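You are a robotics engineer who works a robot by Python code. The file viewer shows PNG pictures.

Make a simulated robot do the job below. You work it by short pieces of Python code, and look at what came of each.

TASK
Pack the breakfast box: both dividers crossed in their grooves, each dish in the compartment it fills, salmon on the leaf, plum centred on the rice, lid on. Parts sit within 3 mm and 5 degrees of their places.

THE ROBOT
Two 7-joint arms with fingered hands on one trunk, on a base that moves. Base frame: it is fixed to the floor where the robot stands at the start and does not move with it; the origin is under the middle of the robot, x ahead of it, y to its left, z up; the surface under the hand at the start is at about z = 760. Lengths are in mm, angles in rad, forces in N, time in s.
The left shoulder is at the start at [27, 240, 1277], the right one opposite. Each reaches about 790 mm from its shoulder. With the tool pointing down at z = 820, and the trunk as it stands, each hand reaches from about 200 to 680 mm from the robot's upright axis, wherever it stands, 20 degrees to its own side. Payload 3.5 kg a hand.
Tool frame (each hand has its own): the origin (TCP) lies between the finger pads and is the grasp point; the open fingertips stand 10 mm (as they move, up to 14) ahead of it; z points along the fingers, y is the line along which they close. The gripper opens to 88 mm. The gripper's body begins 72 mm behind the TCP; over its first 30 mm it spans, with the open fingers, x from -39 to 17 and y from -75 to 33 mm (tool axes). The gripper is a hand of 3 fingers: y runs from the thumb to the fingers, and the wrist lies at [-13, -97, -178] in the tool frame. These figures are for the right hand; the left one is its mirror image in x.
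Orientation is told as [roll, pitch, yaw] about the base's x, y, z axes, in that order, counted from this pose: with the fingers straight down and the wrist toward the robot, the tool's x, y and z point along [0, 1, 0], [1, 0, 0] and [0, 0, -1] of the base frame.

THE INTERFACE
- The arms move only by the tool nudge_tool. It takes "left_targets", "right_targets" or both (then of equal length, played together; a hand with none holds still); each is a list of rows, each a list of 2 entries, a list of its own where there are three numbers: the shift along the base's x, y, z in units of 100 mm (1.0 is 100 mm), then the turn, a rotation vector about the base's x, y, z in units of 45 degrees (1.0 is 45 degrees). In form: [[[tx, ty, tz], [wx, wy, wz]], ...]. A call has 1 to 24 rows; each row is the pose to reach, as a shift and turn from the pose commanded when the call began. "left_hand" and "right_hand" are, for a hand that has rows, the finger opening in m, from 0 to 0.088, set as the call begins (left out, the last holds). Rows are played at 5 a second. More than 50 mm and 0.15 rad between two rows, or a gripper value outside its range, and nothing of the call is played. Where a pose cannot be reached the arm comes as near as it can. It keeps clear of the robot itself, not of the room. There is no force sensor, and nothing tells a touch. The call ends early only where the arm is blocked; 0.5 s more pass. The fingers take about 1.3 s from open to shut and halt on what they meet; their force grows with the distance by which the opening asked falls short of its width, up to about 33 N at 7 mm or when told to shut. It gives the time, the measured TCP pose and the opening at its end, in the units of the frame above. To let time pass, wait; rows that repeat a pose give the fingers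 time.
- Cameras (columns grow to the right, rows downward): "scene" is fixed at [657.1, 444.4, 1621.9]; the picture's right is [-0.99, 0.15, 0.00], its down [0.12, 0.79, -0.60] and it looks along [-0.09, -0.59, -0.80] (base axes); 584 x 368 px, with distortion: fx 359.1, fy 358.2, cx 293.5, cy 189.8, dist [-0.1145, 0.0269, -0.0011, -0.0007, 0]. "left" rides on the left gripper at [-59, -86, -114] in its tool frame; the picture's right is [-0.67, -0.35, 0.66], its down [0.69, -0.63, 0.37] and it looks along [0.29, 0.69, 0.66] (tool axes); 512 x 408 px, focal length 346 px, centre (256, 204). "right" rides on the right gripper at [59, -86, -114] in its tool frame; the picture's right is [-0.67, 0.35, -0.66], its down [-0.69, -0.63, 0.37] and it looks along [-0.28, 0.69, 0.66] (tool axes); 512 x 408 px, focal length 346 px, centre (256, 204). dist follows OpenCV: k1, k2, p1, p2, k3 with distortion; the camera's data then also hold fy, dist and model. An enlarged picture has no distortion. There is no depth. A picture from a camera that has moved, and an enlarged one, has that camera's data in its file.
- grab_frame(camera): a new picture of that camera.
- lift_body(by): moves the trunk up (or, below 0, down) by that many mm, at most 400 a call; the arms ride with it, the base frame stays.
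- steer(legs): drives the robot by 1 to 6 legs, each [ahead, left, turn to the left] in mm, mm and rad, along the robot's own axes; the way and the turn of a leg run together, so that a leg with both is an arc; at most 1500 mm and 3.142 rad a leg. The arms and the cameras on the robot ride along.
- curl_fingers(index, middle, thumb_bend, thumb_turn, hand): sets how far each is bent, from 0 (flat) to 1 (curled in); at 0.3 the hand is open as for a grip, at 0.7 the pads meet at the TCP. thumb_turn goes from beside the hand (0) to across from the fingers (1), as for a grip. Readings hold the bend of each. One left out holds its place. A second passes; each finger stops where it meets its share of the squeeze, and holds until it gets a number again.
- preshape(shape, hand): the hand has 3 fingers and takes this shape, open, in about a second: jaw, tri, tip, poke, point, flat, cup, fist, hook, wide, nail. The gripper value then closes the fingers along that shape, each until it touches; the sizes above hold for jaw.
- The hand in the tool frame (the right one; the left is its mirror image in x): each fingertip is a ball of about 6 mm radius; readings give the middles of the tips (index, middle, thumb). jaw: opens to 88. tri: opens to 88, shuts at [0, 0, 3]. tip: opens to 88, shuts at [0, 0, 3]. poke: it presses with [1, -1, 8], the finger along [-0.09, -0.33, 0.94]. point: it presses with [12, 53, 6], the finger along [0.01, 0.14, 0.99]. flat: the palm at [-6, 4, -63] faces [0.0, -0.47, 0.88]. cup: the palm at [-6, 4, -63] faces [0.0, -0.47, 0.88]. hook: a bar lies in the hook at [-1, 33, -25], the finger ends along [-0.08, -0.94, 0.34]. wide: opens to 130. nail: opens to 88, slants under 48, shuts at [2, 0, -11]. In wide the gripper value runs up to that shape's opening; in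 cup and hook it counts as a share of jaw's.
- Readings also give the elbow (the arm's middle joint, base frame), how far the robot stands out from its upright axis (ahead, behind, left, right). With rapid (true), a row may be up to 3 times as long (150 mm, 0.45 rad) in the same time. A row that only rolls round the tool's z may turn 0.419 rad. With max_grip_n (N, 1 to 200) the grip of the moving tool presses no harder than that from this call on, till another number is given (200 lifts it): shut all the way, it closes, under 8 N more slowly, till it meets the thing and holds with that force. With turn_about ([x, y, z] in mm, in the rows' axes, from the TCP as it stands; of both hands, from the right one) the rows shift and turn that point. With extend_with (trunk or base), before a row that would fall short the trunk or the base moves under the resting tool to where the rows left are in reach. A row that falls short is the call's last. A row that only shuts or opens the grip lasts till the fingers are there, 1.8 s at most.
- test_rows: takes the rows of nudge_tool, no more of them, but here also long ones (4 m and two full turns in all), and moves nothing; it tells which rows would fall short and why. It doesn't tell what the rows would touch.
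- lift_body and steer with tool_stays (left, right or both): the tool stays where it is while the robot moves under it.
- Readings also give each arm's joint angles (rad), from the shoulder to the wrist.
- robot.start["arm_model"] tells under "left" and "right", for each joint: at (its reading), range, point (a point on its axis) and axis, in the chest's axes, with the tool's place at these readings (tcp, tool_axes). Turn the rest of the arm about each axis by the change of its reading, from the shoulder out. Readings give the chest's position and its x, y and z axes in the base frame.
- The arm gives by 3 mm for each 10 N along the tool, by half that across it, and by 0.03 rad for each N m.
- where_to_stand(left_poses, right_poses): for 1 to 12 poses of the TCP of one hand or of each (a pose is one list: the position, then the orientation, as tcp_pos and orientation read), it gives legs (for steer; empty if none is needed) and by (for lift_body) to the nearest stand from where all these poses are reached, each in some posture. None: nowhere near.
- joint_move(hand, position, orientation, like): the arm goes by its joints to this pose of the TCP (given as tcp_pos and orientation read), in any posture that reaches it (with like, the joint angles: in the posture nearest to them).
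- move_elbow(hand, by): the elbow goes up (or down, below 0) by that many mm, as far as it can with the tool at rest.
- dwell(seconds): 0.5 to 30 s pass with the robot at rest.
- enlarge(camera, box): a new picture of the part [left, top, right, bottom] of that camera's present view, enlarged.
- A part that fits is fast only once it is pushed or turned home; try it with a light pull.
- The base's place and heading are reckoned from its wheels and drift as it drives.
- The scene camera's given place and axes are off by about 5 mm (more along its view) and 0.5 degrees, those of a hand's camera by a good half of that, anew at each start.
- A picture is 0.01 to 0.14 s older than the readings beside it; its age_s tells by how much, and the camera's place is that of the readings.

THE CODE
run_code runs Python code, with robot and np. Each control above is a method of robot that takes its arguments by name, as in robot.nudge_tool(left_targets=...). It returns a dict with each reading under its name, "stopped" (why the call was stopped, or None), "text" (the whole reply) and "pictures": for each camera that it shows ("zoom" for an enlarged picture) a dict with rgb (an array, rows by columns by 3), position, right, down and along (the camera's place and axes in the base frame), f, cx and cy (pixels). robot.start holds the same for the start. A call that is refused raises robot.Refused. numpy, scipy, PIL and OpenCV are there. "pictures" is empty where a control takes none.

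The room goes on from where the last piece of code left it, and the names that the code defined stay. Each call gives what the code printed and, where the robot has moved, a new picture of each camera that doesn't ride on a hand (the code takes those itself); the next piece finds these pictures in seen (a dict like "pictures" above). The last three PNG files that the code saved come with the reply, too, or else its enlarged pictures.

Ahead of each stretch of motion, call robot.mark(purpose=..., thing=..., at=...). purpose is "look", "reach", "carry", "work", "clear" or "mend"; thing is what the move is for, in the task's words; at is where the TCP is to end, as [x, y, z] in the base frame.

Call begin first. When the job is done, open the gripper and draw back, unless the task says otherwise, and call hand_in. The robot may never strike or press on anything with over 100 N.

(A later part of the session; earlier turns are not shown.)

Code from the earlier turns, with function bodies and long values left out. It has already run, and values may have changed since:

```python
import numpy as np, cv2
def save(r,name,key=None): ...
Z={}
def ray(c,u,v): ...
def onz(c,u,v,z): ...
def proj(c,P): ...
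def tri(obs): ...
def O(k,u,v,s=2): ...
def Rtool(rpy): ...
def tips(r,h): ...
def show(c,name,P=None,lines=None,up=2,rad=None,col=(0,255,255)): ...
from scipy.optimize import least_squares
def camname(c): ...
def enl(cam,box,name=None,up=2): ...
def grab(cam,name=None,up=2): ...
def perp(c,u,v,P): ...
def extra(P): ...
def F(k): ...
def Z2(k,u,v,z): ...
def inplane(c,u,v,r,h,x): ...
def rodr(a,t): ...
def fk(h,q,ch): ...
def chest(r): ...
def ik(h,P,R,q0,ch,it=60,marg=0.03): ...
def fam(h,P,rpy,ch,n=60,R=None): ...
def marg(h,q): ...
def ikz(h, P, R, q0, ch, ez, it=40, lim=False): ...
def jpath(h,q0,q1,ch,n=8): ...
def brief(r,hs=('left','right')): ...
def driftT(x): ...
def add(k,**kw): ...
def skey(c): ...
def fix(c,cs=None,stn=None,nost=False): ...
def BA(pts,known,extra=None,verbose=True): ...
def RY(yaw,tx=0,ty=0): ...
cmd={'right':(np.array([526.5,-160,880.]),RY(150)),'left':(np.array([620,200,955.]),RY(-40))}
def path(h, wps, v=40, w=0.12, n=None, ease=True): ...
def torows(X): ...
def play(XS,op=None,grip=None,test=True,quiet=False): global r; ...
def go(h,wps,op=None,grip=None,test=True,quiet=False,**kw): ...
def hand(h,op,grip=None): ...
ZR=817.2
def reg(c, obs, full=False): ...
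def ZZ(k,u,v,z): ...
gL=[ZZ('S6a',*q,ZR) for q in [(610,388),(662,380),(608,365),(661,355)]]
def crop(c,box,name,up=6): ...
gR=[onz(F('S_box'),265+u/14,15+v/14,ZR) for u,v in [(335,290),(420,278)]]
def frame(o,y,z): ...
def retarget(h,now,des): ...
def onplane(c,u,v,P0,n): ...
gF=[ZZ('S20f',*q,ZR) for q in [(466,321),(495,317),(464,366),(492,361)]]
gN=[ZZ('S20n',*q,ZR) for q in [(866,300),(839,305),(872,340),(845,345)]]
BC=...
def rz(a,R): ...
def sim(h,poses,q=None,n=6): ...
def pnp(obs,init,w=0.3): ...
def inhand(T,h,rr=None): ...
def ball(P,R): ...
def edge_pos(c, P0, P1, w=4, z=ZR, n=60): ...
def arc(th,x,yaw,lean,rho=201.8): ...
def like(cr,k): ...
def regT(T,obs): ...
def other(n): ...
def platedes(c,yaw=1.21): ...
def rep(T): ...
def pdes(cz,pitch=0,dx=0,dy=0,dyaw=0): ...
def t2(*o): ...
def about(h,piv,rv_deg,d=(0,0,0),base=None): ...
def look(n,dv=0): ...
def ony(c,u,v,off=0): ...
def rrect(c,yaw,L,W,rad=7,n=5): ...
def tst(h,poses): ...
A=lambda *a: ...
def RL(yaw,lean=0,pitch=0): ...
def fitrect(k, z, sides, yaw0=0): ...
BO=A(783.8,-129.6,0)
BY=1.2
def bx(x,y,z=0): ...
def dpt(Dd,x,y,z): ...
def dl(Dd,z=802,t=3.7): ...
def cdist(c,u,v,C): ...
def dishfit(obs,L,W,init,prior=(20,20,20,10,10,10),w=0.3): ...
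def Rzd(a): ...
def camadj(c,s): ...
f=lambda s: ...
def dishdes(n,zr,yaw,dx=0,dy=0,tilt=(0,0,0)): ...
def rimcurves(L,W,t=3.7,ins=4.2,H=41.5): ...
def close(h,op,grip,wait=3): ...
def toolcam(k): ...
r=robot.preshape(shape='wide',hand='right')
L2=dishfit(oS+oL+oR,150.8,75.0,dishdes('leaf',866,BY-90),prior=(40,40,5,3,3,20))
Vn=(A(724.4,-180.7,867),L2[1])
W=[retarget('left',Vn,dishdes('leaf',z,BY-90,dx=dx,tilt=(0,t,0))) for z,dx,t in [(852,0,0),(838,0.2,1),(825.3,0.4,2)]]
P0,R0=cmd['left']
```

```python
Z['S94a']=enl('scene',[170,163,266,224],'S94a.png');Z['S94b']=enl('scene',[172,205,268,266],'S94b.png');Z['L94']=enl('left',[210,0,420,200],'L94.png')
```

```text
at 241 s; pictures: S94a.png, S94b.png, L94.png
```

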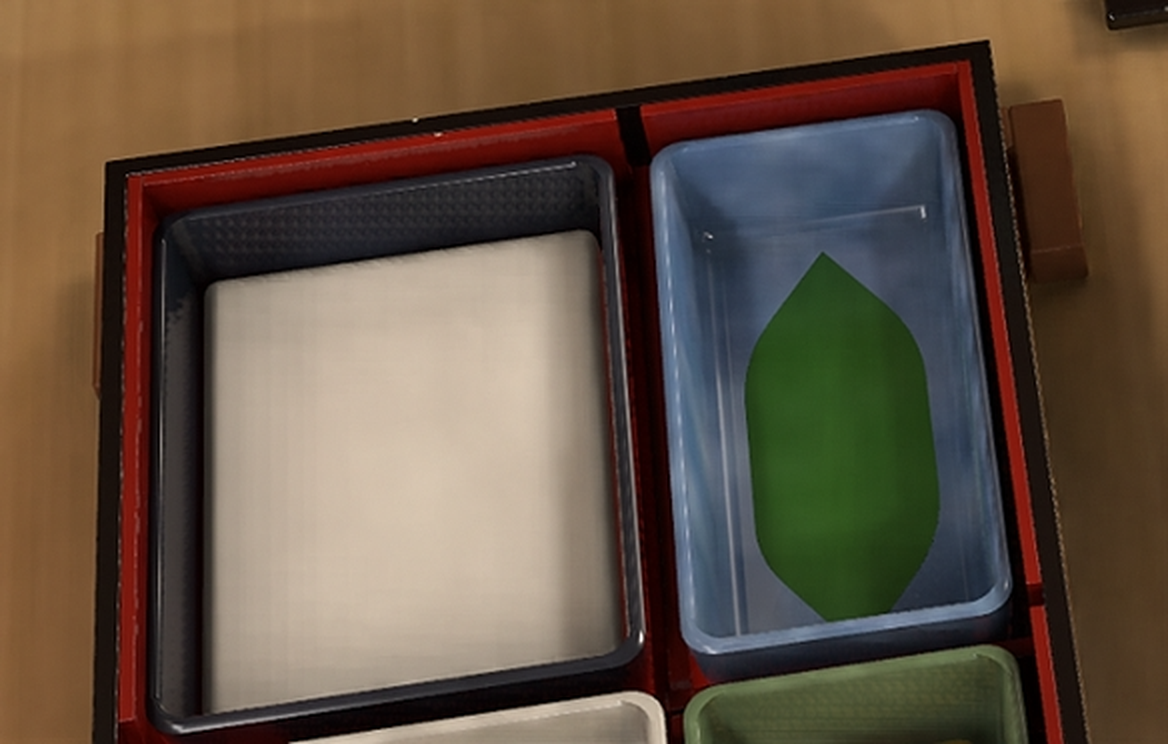

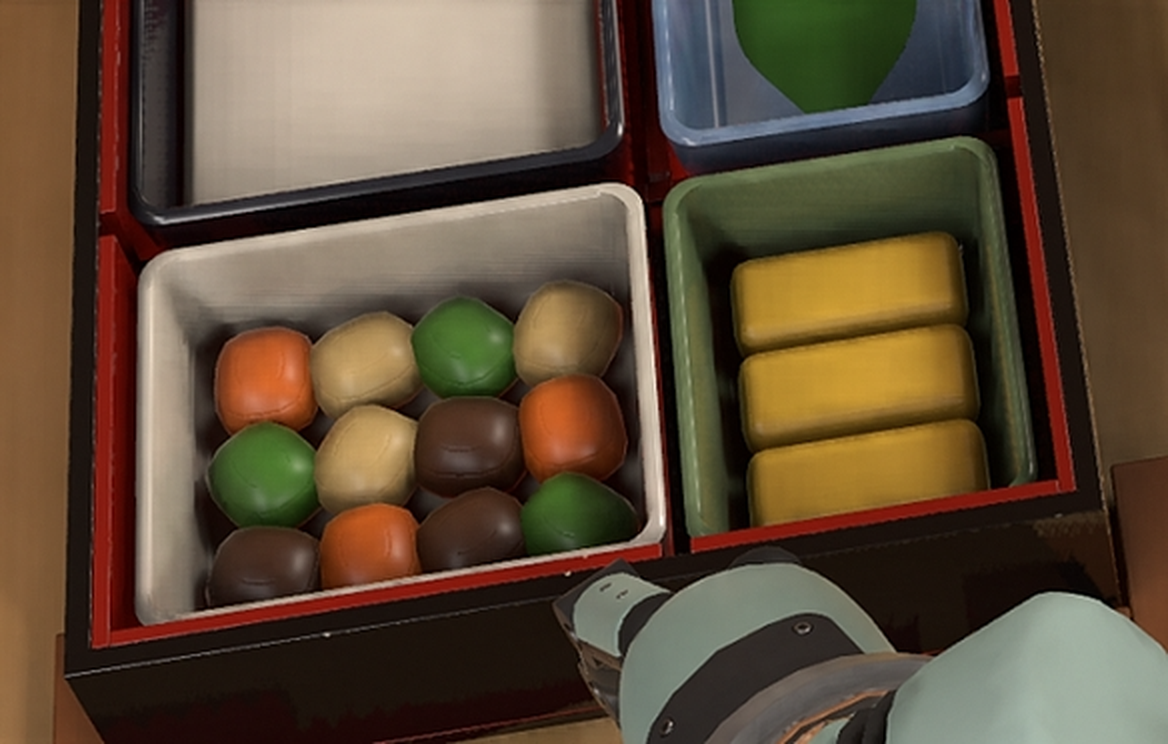

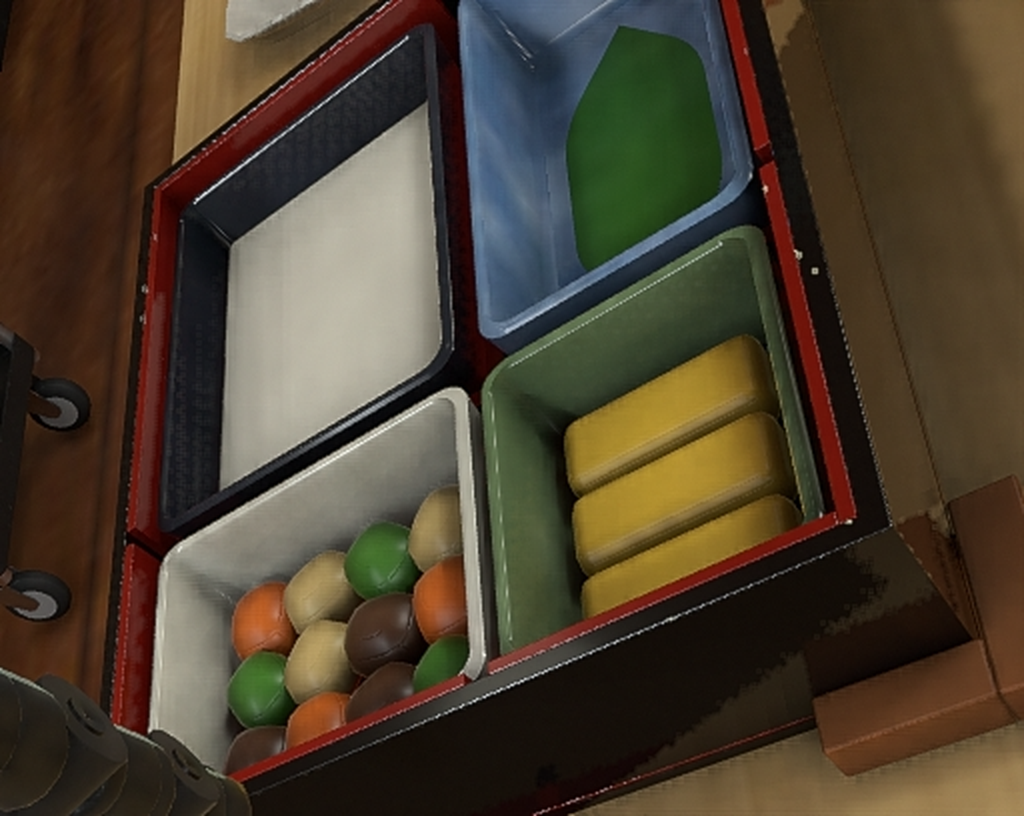

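```python
BXP={'iFR':(98.35,-128.35),'iNR':(-98.35,-128.35),'iFL':(98.35,128.35),'iNL':(-98.35,128.35)}
for k in list(BXP): 
    x,y=BXP[k];BXP['r'+k[1:]]=(np.sign(x)*101.6,np.sign(y)*131.6);BXP['b'+k[1:]]=(np.sign(x)*106.8,np.sign(y)*136.6)
DS=dict(rice=(110.7,150.7,0,(41.3,-51.3)),leaf=(74.9,150.7,0,(-59.2,-51.3)),veg=(110.5,94.7,0,(41.3,79.3)),egg=(74.9,94.7,0,(-59.2,79.3)))
def bundle(bobs,dobs,zr=None):
    cams=sorted({o[0] for o in bobs}|{o[0] for o in dobs});hc=[k for k in cams if k[0]!='S'];names=sorted({o[1] for o in dobs});C0={k:F(k) for k in cams};CV={n:rimcurves(*DS[n][:2]) for n in names}
    def un(s):
        b=s[:3];z=s[3];d={n:s[4+3*i:7+3*i] for i,n in enumerate(names)};j=4+3*len(names);cc=dict(C0)
        for i,k in enumerate(hc): cc[k]=camadj(C0[k],s[j+6*i:j+6*i+6])
        return b,z,d,cc
    def rs(s):
        b,z,d,cc=un(s);Rb=Rzd(BY+b[2]);ob=BO+A(b[0],b[1],0);o=[]
        for k,n,u,v in bobs: o+=list(perp(cc[k],u/2,v/2,ob+Rb@A(*BXP[n],ZR)))
        for k,n,kind,pts in dobs:
            C=ob+(A(DS[n][3][0]+d[n][0],DS[n][3][1]+d[n][1],807.5+z)+CV[n][kind]@Rzd(d[n][2]).T)@Rb.T
            o+=[cdist(cc[k],u,v,C) for u,v in pts]
        return np.array(o)
    n=4+3*len(names);pr=np.r_[[10,10,5,0.01 if zr is not None else 5],[10]*(n-4),[1.5,1.5,1.5,5,5,5]*len(hc)];s0=np.zeros(len(pr));s0[3]=(zr or 807.5)-807.5
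    s=least_squares(lambda s:np.r_[(s-s0)/pr,rs(s)/0.3],s0,loss='soft_l1').x;b,z,d,cc=un(s)
    print('box',(BO[:2]+b[:2]).round(2),round(BY+b[2],2),'rim z',round(807.5+z,2),'rms',np.std(rs(s)).round(2),{k:(v.round(2).tolist(),round(float(np.hypot(*v[:2])),2)) for k,v in d.items()});return b,z,d,cc
bobs=[('S94a','iFR',143,185),('S94a','iNR',958,73),('S94a','rFR',127,174),('S94a','rNR',970,61),('S94a','bFR',106,162),('S94a','bNR',989,40),
('S94b','iFL',109,632),('S94b','iNL',1058,480),('S94b','rFL',92,647),('S94b','rNL',1076,490),('S94b','bFL',65,677),('S94b','bNL',1103,507),
('R93','iNR',131,453),('R93','rNR',101,461),('R93','bNR',52,478),('R93','iFL',913,86),('L94','iNL',836,513),('L94','rNL',855,519),('L94','bNL',890,526),('L94','rFR',156,186),('L94','bFR',147,187)]
dobs=[('S94a','rice','o',[(195,208),(570,155),(614,190),(645,630),(615,666),(195,731),(153,250),(148,690)]),('S94b','rice','o',[(595,158),(180,224)]),
('R93','rice','o',[(620,165),(597,585),(660,147),(900,298),(920,325),(950,550)]),('L94','rice','o',[(185,207),(415,28),(434,45),(454,340),(440,372),(180,530)]),
('S94a','leaf','o',[(680,142),(915,111),(955,135),(1012,585),(985,615),(720,653),(651,175),(681,620)]),('R93','leaf','o',[(592,135),(560,565),(575,95),(450,15),(150,420),(275,10)]),('L94','leaf','o',[(459,20),(478,320),(505,337),(740,193),(751,165),(720,10)]),
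('S94b','veg','o',[(175,249),(600,183),(643,215),(666,520),(138,285),(135,590)]),('S94b','veg','i',[(185,612),(625,541)]),('R93','veg','o',[(615,75),(621,10),(635,120),(885,287),(912,265),(897,115)]),('L94','veg','o',[(175,545),(440,392),(469,410),(486,650),(158,580),(150,720)]),
('S94b','egg','o',[(700,178),(950,137),(998,165),(1036,460),(663,215),(688,520)]),('R93','egg','o',[(603,50),(606,5),(570,80),(465,12)]),('L94','egg','o',[(500,365),(735,229),(768,250),(822,500),(483,395),(500,645)])]
B1=bundle(bobs,dobs)
_=bundle([o for o in bobs if o[0][0]=='S'],[o for o in dobs if o[0][0]=='S'],zr=807.5+B1[1])
```

```text
box [ 784.   -130.14] 1.29 rim z 809.01 rms 0.44 {'egg': ([2.22, 1.59, 0.02], 2.73), 'leaf': ([1.08, 1.89, -0.5], 2.18), 'rice': ([1.3, 1.26, 0.12], 1.81), 'veg': ([-1.32, -0.6, 0.06], 1.45)}
box [ 784.   -130.06] 1.28 rim z 809.01 rms 0.22 {'egg': ([2.2, 1.72, 0.23], 2.79), 'leaf': ([1.1, 1.69, -0.36], 2.02), 'rice': ([1.28, 0.97, 0.14], 1.61), 'veg': ([-1.31, -0.56, 0.15], 1.43)}
at 241 s; pictures: none, as the robot has not moved
```

```python
BO=A(784.0,-130.1,0);BY=1.28
def inbox(P): return ((np.array(P)-BO)@Rzd(BY)).round(1)
for k,pts in [('S94a',[(615,111),(640,107),(1042,585),(1044,605)]),('S94b',[(663,557),(692,552),(1018,76),(1021,98),(100,213),(99,237)])]:
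    print(k,[inbox(ZZ(k,u,v,ZR))[:2].tolist() for u,v in pts])
for nm,g in [('gL',gL),('gR',gR),('gF',gF),('gN',gN)]: print(nm,np.mean(g,0).round(1))
print(BC)
```

```text
S94a [[-14.9, -130.6], [-21.0, -130.8], [-101.6, 25.6], [-101.5, 31.0]]
S94b [[-15.2, 131.6], [-21.3, 131.5], [-101.5, 25.4], [-101.5, 31.4], [101.6, 25.1], [101.7, 31.4]]
gL [762.3  -1.4 817.2]
gR [ 767.9 -262.5  817.2]
gF [ 882.7 -101.4  817.2]
gN [ 682.8 -105.5  817.2]
{'red_NL': array([678.51106035,  -2.94939635, 817.2       ]), 'red_FL': array([882.52685697,   1.31436937, 817.2       ]), 'red_NR': array([ 684.5816033 , -264.84612454,  817.2       ]), 'red_FR': array([ 887.84113418, -261.43413678,  817.2       ]), 'out_NL': array([674.08933989,   2.42061869, 817.2       ]), 'out_FL': array([887.039356  ,   7.26898685, 817.2       ]), 'out_NR': array([ 679.31836457, -269.81894773,  817.2       ]), 'out_FR': array([ 893.15446453, -266.0093358 ,  817.2       ])}
at 241 s; pictures: none, as the robot has not moved
```

```python
import inspect
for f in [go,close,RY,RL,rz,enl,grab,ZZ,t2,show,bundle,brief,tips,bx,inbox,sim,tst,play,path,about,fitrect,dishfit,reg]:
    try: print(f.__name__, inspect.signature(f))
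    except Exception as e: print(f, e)
print(cmd)
brief(r)
grab('scene','S100'); grab('left','L100'); grab('right','R100')
print(bobs[:3]); print(type(dobs), dobs if len(str(dobs))<3000 else str(dobs)[:3000])
```

```text
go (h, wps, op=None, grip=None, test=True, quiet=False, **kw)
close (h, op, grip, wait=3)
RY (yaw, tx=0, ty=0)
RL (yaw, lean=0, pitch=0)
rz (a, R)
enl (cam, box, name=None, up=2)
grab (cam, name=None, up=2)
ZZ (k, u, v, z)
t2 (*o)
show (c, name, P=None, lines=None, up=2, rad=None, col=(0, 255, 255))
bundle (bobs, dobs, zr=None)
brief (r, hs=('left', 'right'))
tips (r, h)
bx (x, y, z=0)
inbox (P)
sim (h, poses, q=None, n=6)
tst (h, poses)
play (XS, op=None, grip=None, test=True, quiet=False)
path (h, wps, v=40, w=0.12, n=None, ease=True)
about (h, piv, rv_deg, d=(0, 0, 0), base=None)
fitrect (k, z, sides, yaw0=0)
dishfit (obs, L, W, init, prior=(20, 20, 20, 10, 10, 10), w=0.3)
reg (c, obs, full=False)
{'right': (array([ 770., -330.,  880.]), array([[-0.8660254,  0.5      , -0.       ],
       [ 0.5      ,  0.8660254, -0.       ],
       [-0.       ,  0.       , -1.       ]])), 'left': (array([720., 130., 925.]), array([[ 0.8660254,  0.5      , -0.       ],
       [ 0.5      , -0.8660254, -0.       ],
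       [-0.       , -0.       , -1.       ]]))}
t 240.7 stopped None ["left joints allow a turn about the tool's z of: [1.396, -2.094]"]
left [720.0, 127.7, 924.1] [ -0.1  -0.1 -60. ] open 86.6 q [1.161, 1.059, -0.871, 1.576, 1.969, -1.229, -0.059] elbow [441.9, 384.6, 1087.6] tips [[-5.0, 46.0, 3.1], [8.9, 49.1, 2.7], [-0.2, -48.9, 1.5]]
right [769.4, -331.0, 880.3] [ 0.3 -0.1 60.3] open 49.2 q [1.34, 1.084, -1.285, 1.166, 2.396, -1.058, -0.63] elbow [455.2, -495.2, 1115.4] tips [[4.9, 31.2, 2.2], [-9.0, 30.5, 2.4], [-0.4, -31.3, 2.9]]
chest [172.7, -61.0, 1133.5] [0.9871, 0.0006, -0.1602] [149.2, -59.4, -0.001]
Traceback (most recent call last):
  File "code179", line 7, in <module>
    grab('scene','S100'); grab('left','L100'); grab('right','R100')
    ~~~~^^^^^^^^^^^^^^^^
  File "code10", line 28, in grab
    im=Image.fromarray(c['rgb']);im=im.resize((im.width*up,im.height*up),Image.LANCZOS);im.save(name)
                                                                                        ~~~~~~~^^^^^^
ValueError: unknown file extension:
at 241 s; pictures: none, as the robot has not moved
```

```python
grab('scene','S100.png'); grab('left','L100.png'); grab('right','R100.png')
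print(list(Z.keys())[-12:])
print(bobs[:3]); print(type(dobs), str(dobs)[:3000])
```

```text
['S91', 'L91', 'R91', 'S92', 'L92', 'R92', 'S93', 'L93', 'R93', 'S94a', 'S94b', 'L94']
[('S94a', 'iFR', 143, 185), ('S94a', 'iNR', 958, 73), ('S94a', 'rFR', 127, 174)]
<class 'list'> [('S94a', 'rice', 'o', [(195, 208), (570, 155), (614, 190), (645, 630), (615, 666), (195, 731), (153, 250), (148, 690)]), ('S94b', 'rice', 'o', [(595, 158), (180, 224)]), ('R93', 'rice', 'o', [(620, 165), (597, 585), (660, 147), (900, 298), (920, 325), (950, 550)]), ('L94', 'rice', 'o', [(185, 207), (415, 28), (434, 45), (454, 340), (440, 372), (180, 530)]), ('S94a', 'leaf', 'o', [(680, 142), (915, 111), (955, 135), (1012, 585), (985, 615), (720, 653), (651, 175), (681, 620)]), ('R93', 'leaf', 'o', [(592, 135), (560, 565), (575, 95), (450, 15), (150, 420), (275, 10)]), ('L94', 'leaf', 'o', [(459, 20), (478, 320), (505, 337), (740, 193), (751, 165), (720, 10)]), ('S94b', 'veg', 'o', [(175, 249), (600, 183), (643, 215), (666, 520), (138, 285), (135, 590)]), ('S94b', 'veg', 'i', [(185, 612), (625, 541)]), ('R93', 'veg', 'o', [(615, 75), (621, 10), (635, 120), (885, 287), (912, 265), (897, 115)]), ('L94', 'veg', 'o', [(175, 545), (440, 392), (469, 410), (486, 650), (158, 580), (150, 720)]), ('S94b', 'egg', 'o', [(700, 178), (950, 137), (998, 165), (1036, 460), (663, 215), (688, 520)]), ('R93', 'egg', 'o', [(603, 50), (606, 5), (570, 80), (465, 12)]), ('L94', 'egg', 'o', [(500, 365), (735, 229), (768, 250), (822, 500), (483, 395), (500, 645)])]
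at 241 s; pictures: S100.png, L100.png, R100.png
```

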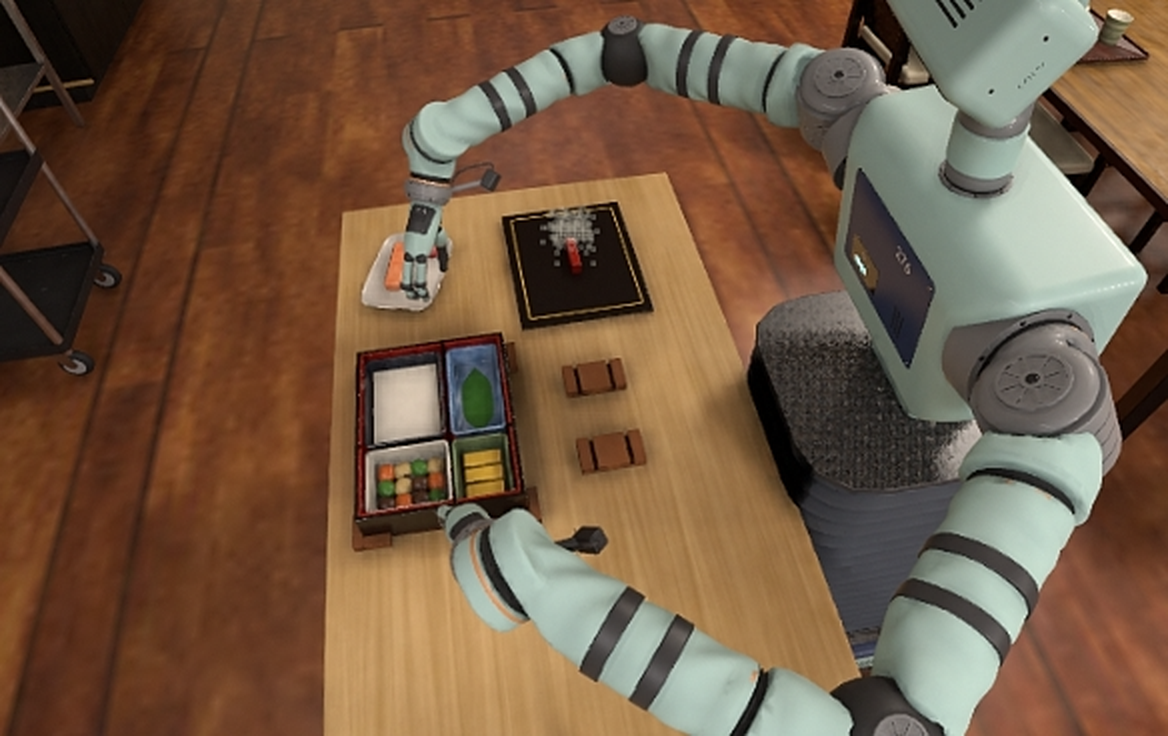

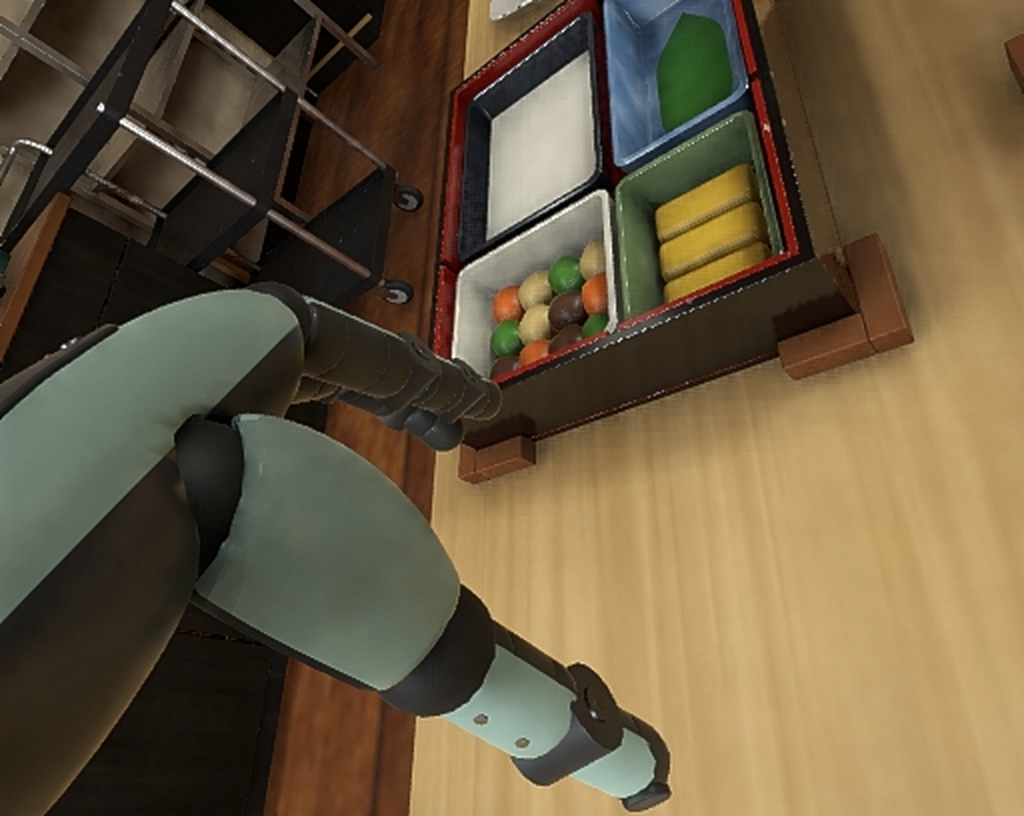

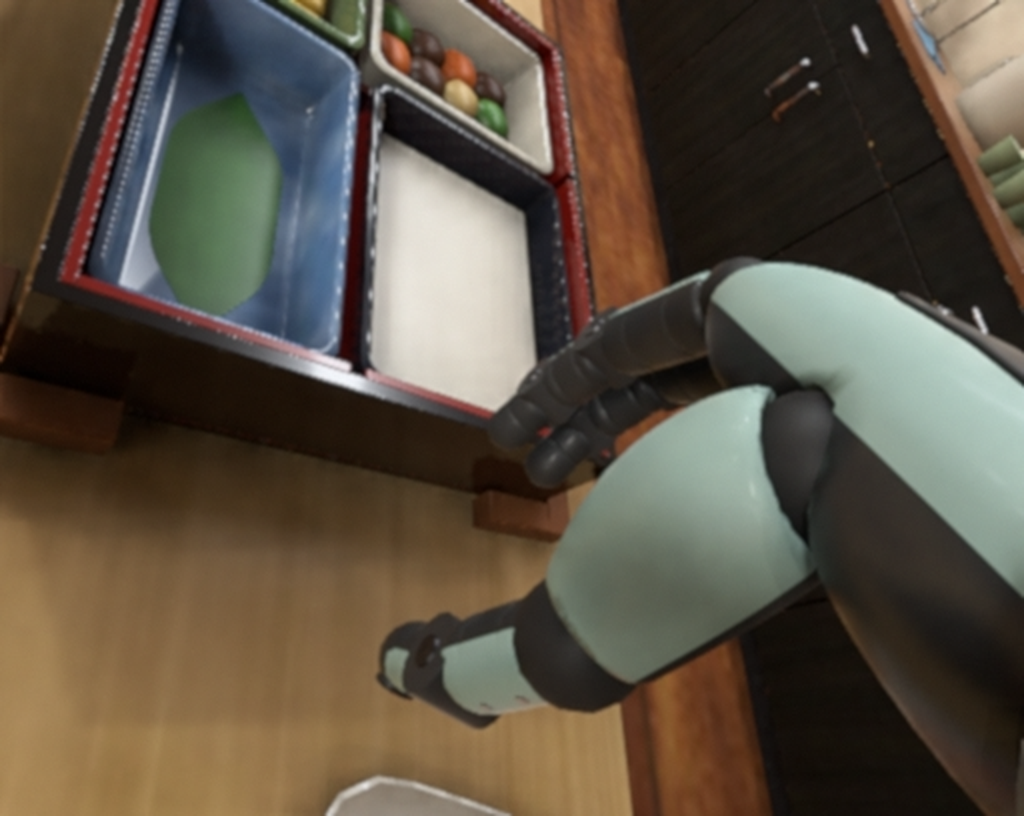

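```python
enl('scene',[218,208,266,256],'S101.png'); enl('left',[295,45,405,175],'L101.png'); enl('right',[120,0,220,70],'R101.png')
print([k for k in Z.keys()][:3], [k for k in Z.keys()][-3:], [k for k in Z.keys() if '10' in k])
```

```text
['all', 'box', 'rack'] ['S94a', 'S94b', 'L94'] ['S10a', 'S10b', 'L10a', 'L10b']
at 241 s; pictures: S101.png, L101.png, R101.png
```

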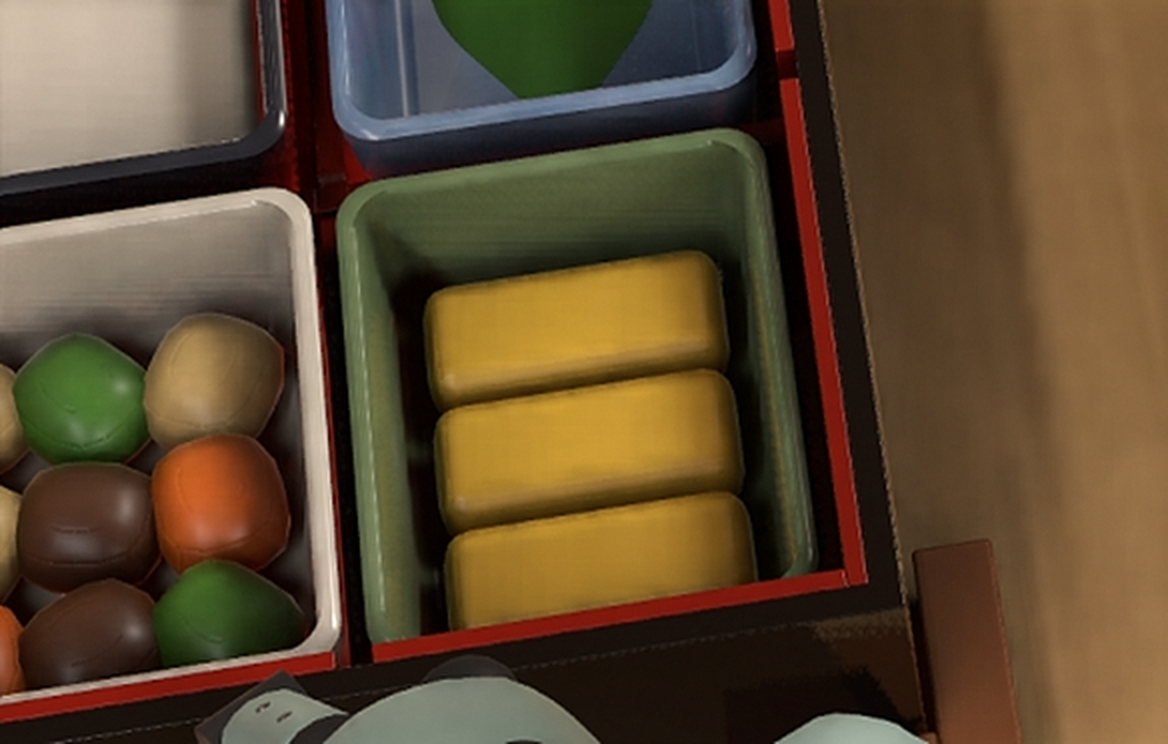

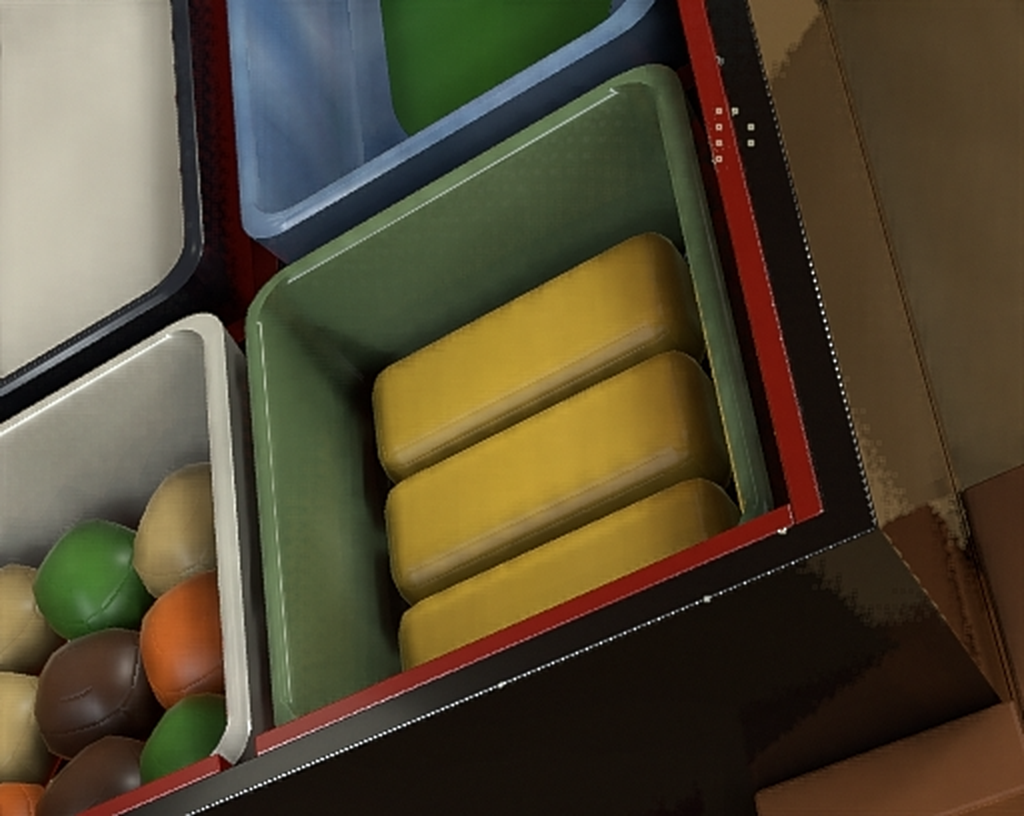

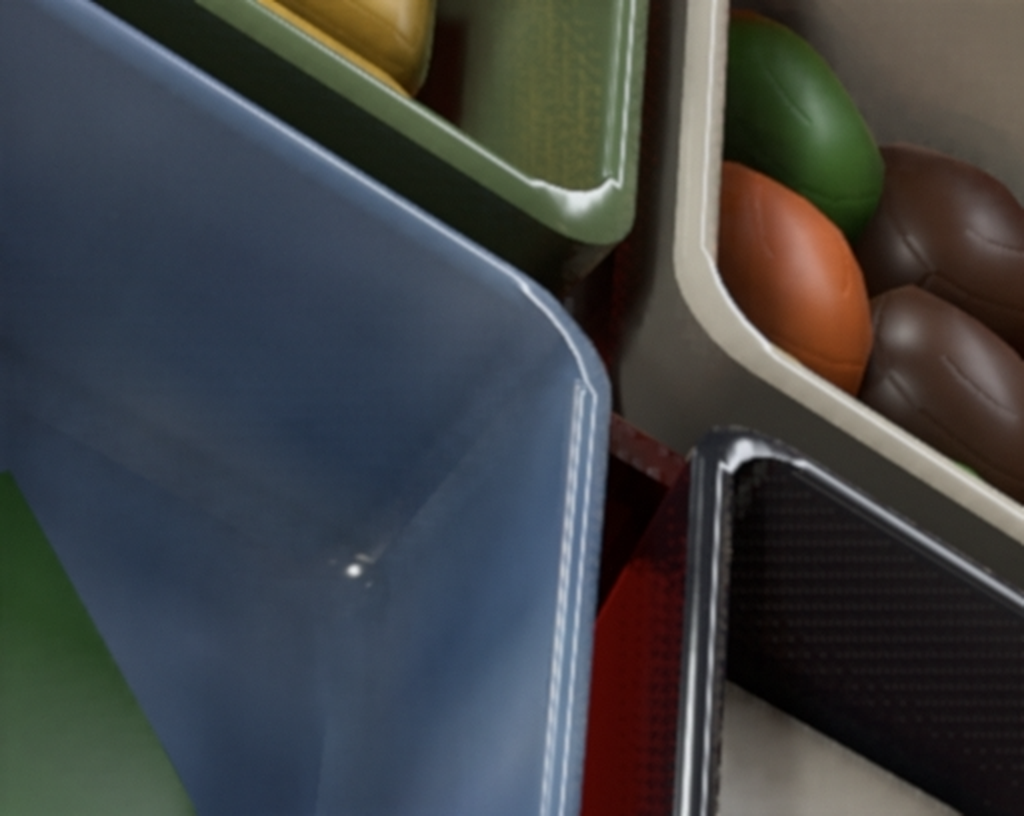

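```python
Z['S101']=enl('scene',[218,208,266,256],'S101.png'); Z['L101']=enl('left',[295,45,405,175],'L101.png'); Z['R101']=enl('right',[120,0,220,70],'R101.png')
for a,b in [((712,256),(662,236)),((432,296),(380,375)),((730,374),(688,354)),((442,414),(393,487))]:
    o=t2((Z['S101'],*a),(Z['L101'],*b)); print(o, inbox(np.array(o[0] if isinstance(o,tuple) else o)))
print(Z['S101'].keys())
R=RY(-70)
th=np.array([-0.2,-42,2.5])
P1=bx(-79,49,803.5)-R@th
print(P1, [inbox(P1+R@np.array(t)).round(1) for t in [(-5,42,3),(9,42,3)]])
print(sim('left',[(P1+A(0,0,25),R),(P1,R)]))
```

```text
(array([693.8, -44.3, 828.6]), [0.4, 0.4]) [-88.3  87.8 828.6]
(array([739.9, -50.2, 821.4]), [2.7, 2.7]) [-42.3  80.9 821.4]
(array([692.1, -19.3, 832.7]), [0.9, 0.9]) [-89.4 112.8 832.7]
(array([739.2, -27.6, 822. ]), [3.4, 3.4]) [-42.5 103.5 822. ]
dict_keys(['position', 'right', 'down', 'along', 'f', 'cx', 'cy', 'age_s', 'rgb', 'name'])
[ 718.47791814 -122.27564326  806.        ] [array([-56.6, -32.1, 803. ]), array([-43.3, -27.6, 803. ])]
left [ 718. -122.  831.] q [ 1.3   0.37 -1.06  1.15  1.64 -1.08 -0.03] e 0.0 elbow [ 513.  192. 1028.] minz 1028 marg 0.77
left [ 718. -122.  806.] q [ 1.27  0.34 -1.07  1.1   1.62 -1.04 -0.09] e 0.0 elbow [ 508.  187. 1016.] minz 1016 marg 0.74
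None
at 241 s; pictures: S101.png, L101.png, R101.png
```

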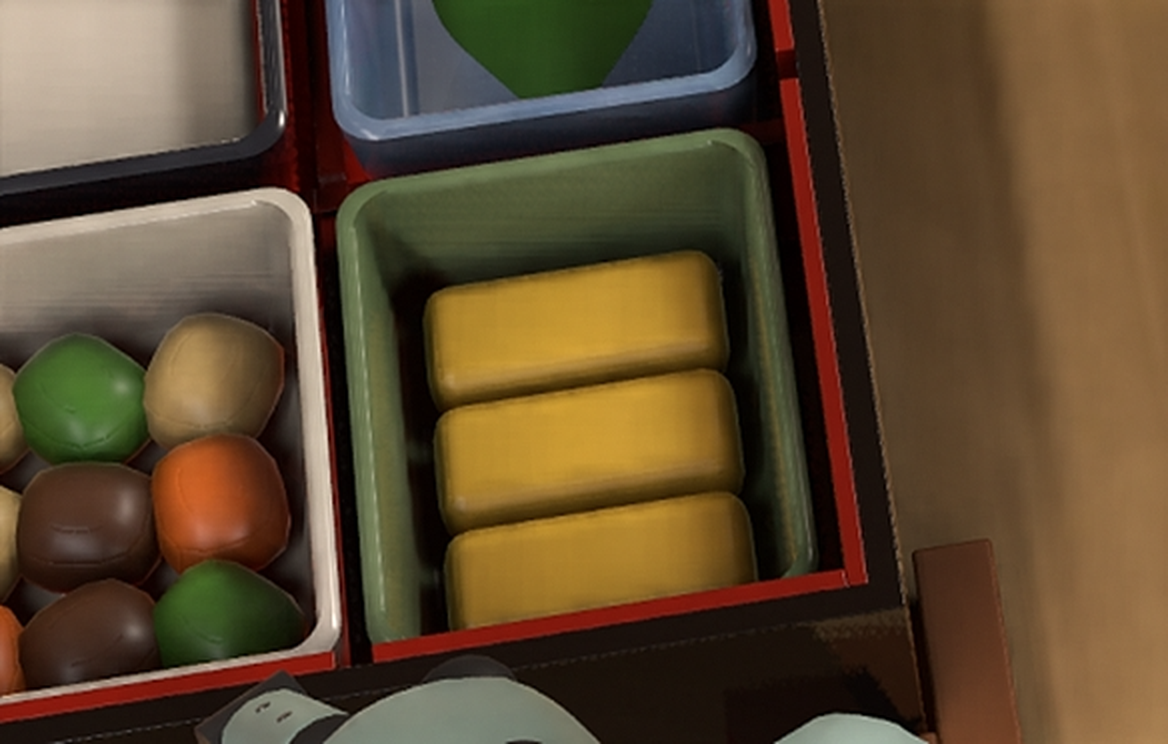

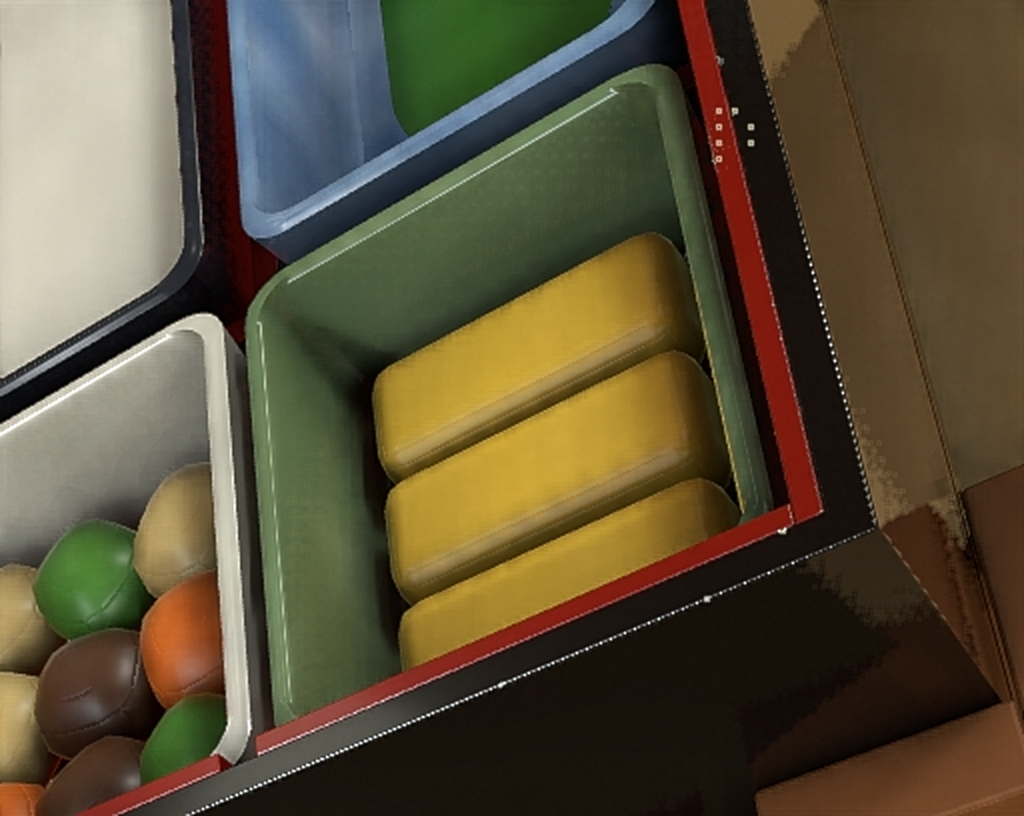

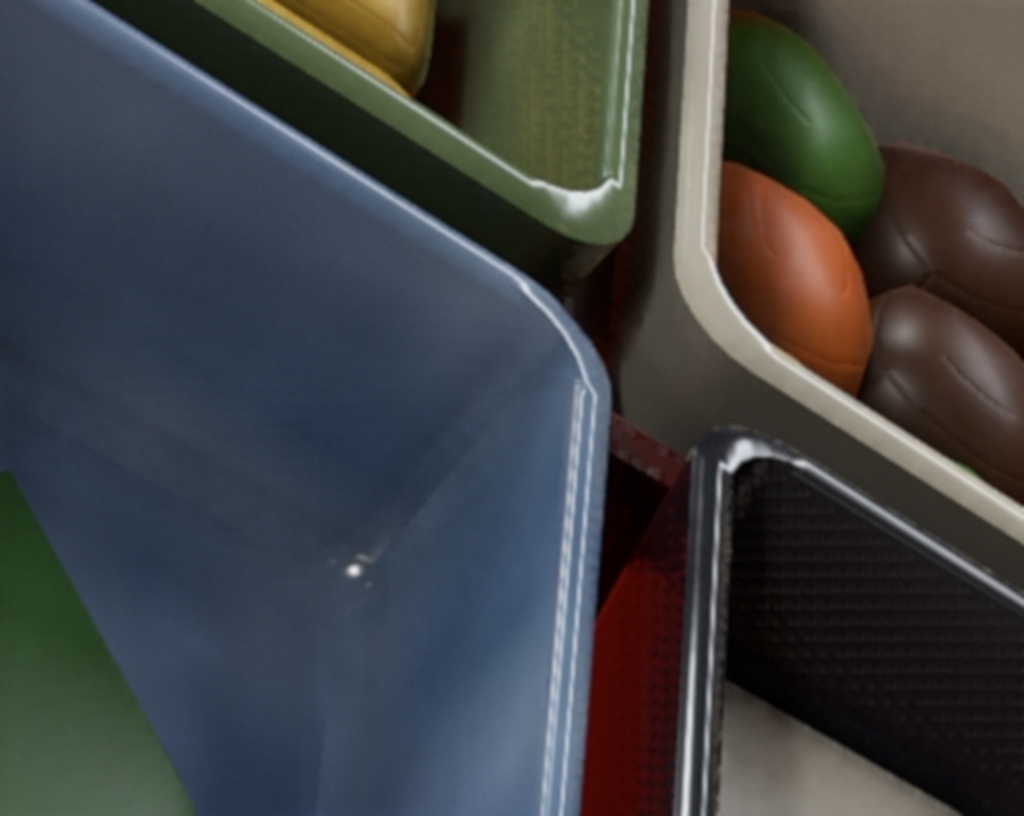

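```python
for z in [785,790,795,800]:
    print(z,[inbox(ZZ('S101',u,v,z)).round(1)[:2] for u,v in [(570,268),(585,388),(600,510)]])
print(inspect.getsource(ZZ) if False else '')
```

```text
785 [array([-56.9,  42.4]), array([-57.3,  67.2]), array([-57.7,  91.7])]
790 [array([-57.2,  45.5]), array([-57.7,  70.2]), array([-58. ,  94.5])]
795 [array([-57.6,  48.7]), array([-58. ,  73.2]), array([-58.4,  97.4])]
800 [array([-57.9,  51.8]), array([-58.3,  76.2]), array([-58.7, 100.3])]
at 241 s; pictures: none, as the robot has not moved
```

```python
R=RY(-70)
P1=bx(-78.5,49.5,802.5)-R@np.array([-0.2,-42,2.5])
robot.mark(purpose='reach',thing='egg dish',at=[float(v) for v in P1])
r=go('left',[(P1+A(0,25,55),R),(P1+A(0,0,25),R,20),(P1,R,10)],op=0.072 if False else 72)
brief(r,['left'])
print([inbox(t).round(1) for t in tips(r,'left')])
Z['L102']=grab('left','L102.png'); Z['R102']=enl('right',[60,0,220,110],'R102.png'); Z['S102']=enl('scene',[190,170,290,270],'S102.png')
```

```text
t 243.5 stopped None ["left joints allow a turn about the tool's z of: [0.524, -2.094]"]
left [719.9, -121.9, 804.9] [  0.1   0.1 -70.1] open 66.9 q [1.274, 0.346, -1.079, 1.098, 1.62, -1.033, -0.093] elbow [507.3, 185.6, 1018.2] tips [[-4.1, 31.9, 6.1], [8.5, 36.1, 3.2], [0.2, -28.8, 4.1]]
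chest [172.5, -61.1, 1134.2] [0.9871, 0.0008, -0.1603] [149.2, -59.4, -0.001]
left cmd [ 719.  -121.8  805. ] err [ 0.9 -0.1 -0.1] [ 0.13 -0.01 -0.07]
t 243.5 stopped None ["left joints allow a turn about the tool's z of: [0.524, -2.094]"]
left [719.9, -121.9, 804.9] [  0.1   0.1 -70.1] open 66.9 q [1.274, 0.346, -1.079, 1.098, 1.62, -1.033, -0.093] elbow [507.3, 185.6, 1018.2] tips [[-4.1, 31.9, 6.1], [8.5, 36.1, 3.2], [0.2, -28.8, 4.1]]
chest [172.5, -61.1, 1134.2] [0.9871, 0.0008, -0.1603] [149.2, -59.4, -0.001]
[array([-57.6, -21.9, 798.7]), array([-44.3, -21.9, 801.6]), array([-72.9,  37. , 800.9])]
at 244 s; pictures: scene, L102.png, R102.png, S102.png
```

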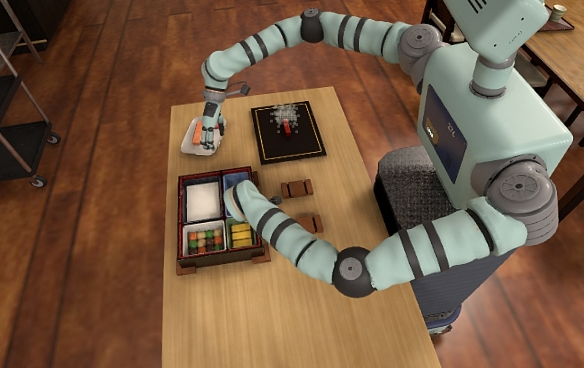

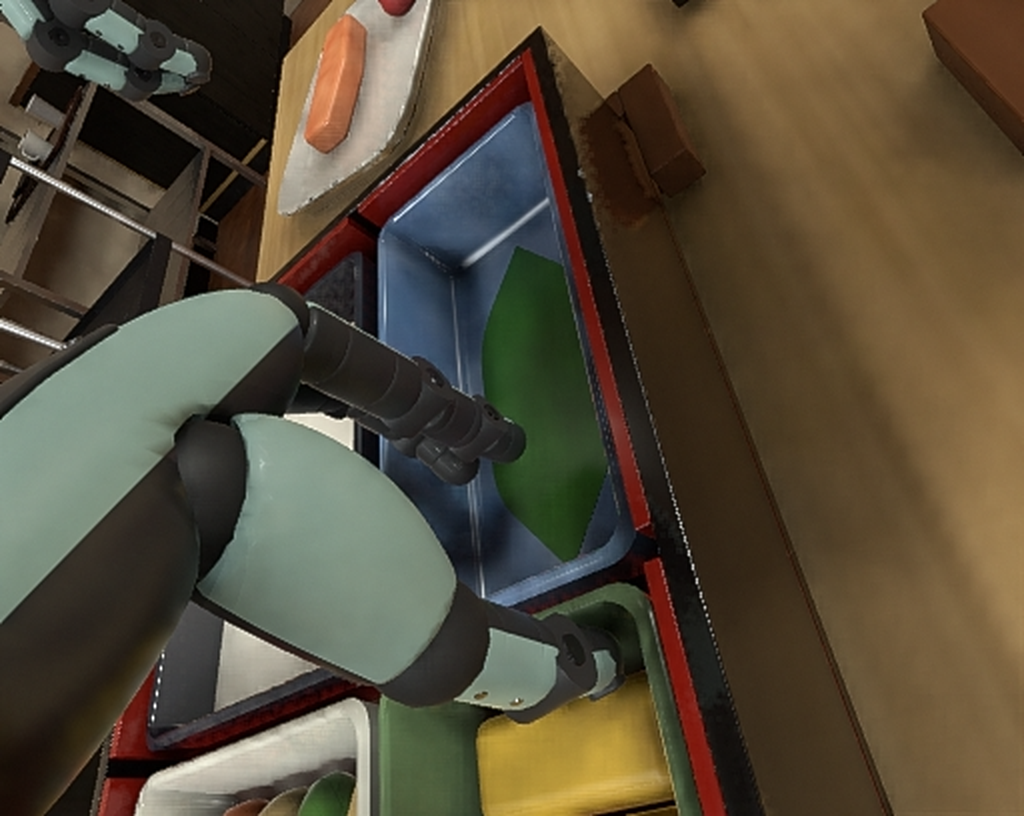

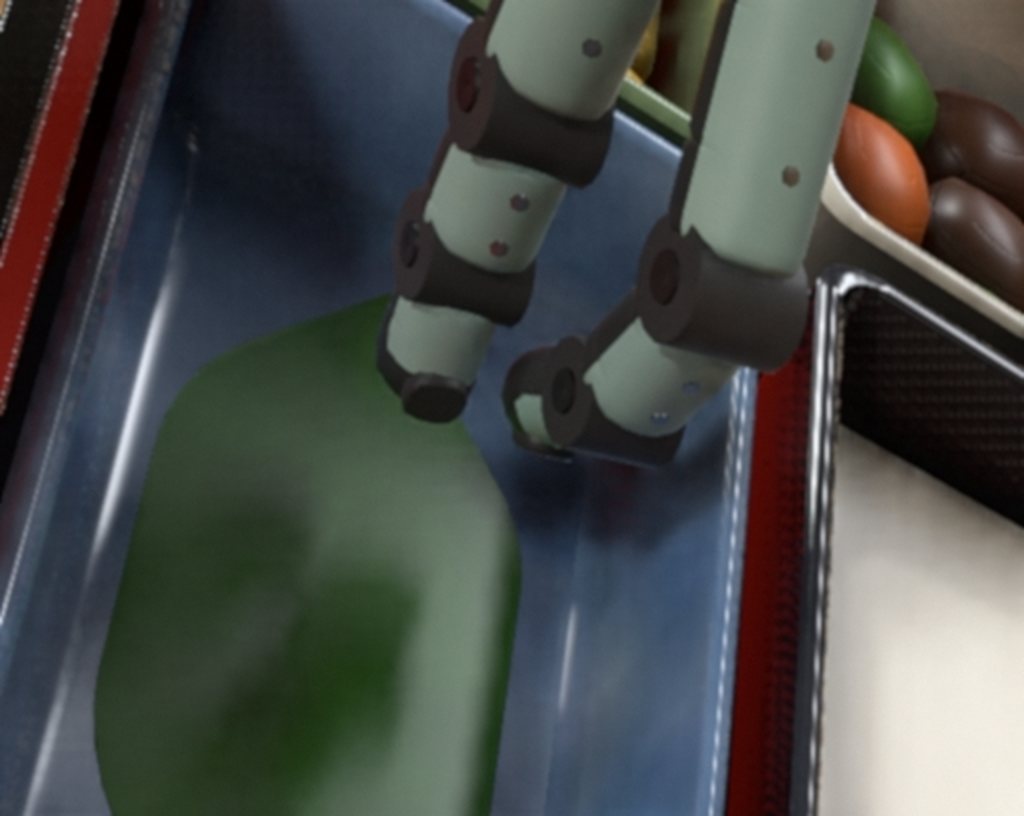

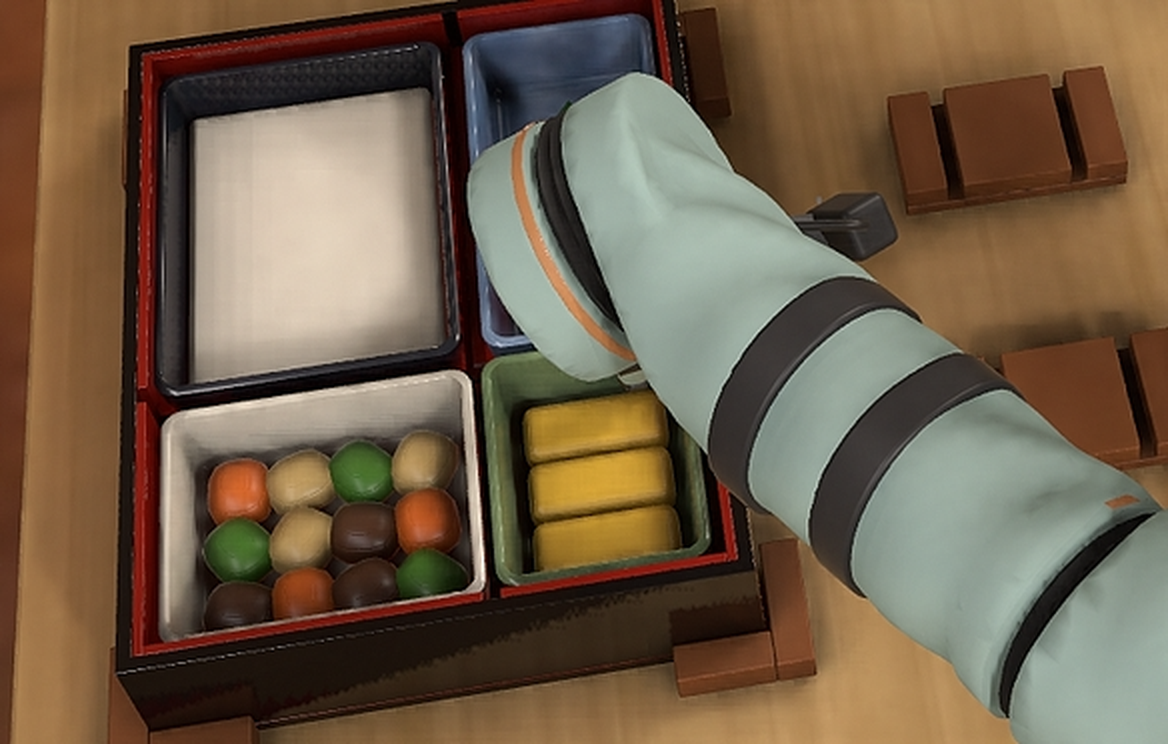

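```python
print(r['text'][:3000])
import dis
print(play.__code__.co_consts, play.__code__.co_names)
Z['S103']=enl('scene',[218,208,266,256],'S103.png'); Z['L103']=enl('left',[170,260,370,408],'L103.png')
```

```text
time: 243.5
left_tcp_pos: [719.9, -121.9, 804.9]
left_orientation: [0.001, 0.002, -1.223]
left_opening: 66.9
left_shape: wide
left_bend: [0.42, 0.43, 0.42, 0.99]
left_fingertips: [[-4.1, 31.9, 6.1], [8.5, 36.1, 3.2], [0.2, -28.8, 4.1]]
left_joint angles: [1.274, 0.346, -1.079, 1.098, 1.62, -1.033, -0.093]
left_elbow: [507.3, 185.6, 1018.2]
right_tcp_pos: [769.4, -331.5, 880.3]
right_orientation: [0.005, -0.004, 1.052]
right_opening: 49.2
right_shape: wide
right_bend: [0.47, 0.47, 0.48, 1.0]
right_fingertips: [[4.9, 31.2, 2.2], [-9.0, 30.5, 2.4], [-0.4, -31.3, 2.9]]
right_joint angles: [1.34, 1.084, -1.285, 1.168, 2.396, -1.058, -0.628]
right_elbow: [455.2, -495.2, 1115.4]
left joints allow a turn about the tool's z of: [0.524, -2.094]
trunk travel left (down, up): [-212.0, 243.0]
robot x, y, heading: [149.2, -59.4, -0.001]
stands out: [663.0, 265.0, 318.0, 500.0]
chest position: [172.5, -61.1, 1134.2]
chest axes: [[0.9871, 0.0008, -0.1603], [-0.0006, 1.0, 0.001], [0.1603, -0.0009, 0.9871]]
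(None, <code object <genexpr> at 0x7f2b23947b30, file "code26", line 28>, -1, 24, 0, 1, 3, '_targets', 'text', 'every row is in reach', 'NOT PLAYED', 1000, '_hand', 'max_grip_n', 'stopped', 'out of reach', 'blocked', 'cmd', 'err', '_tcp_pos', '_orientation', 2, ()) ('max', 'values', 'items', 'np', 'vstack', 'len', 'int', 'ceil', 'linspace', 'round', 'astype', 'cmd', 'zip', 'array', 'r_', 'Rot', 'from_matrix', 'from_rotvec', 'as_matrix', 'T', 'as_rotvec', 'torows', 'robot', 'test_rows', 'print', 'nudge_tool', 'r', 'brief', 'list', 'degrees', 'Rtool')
at 244 s; pictures: S103.png, L103.png
```

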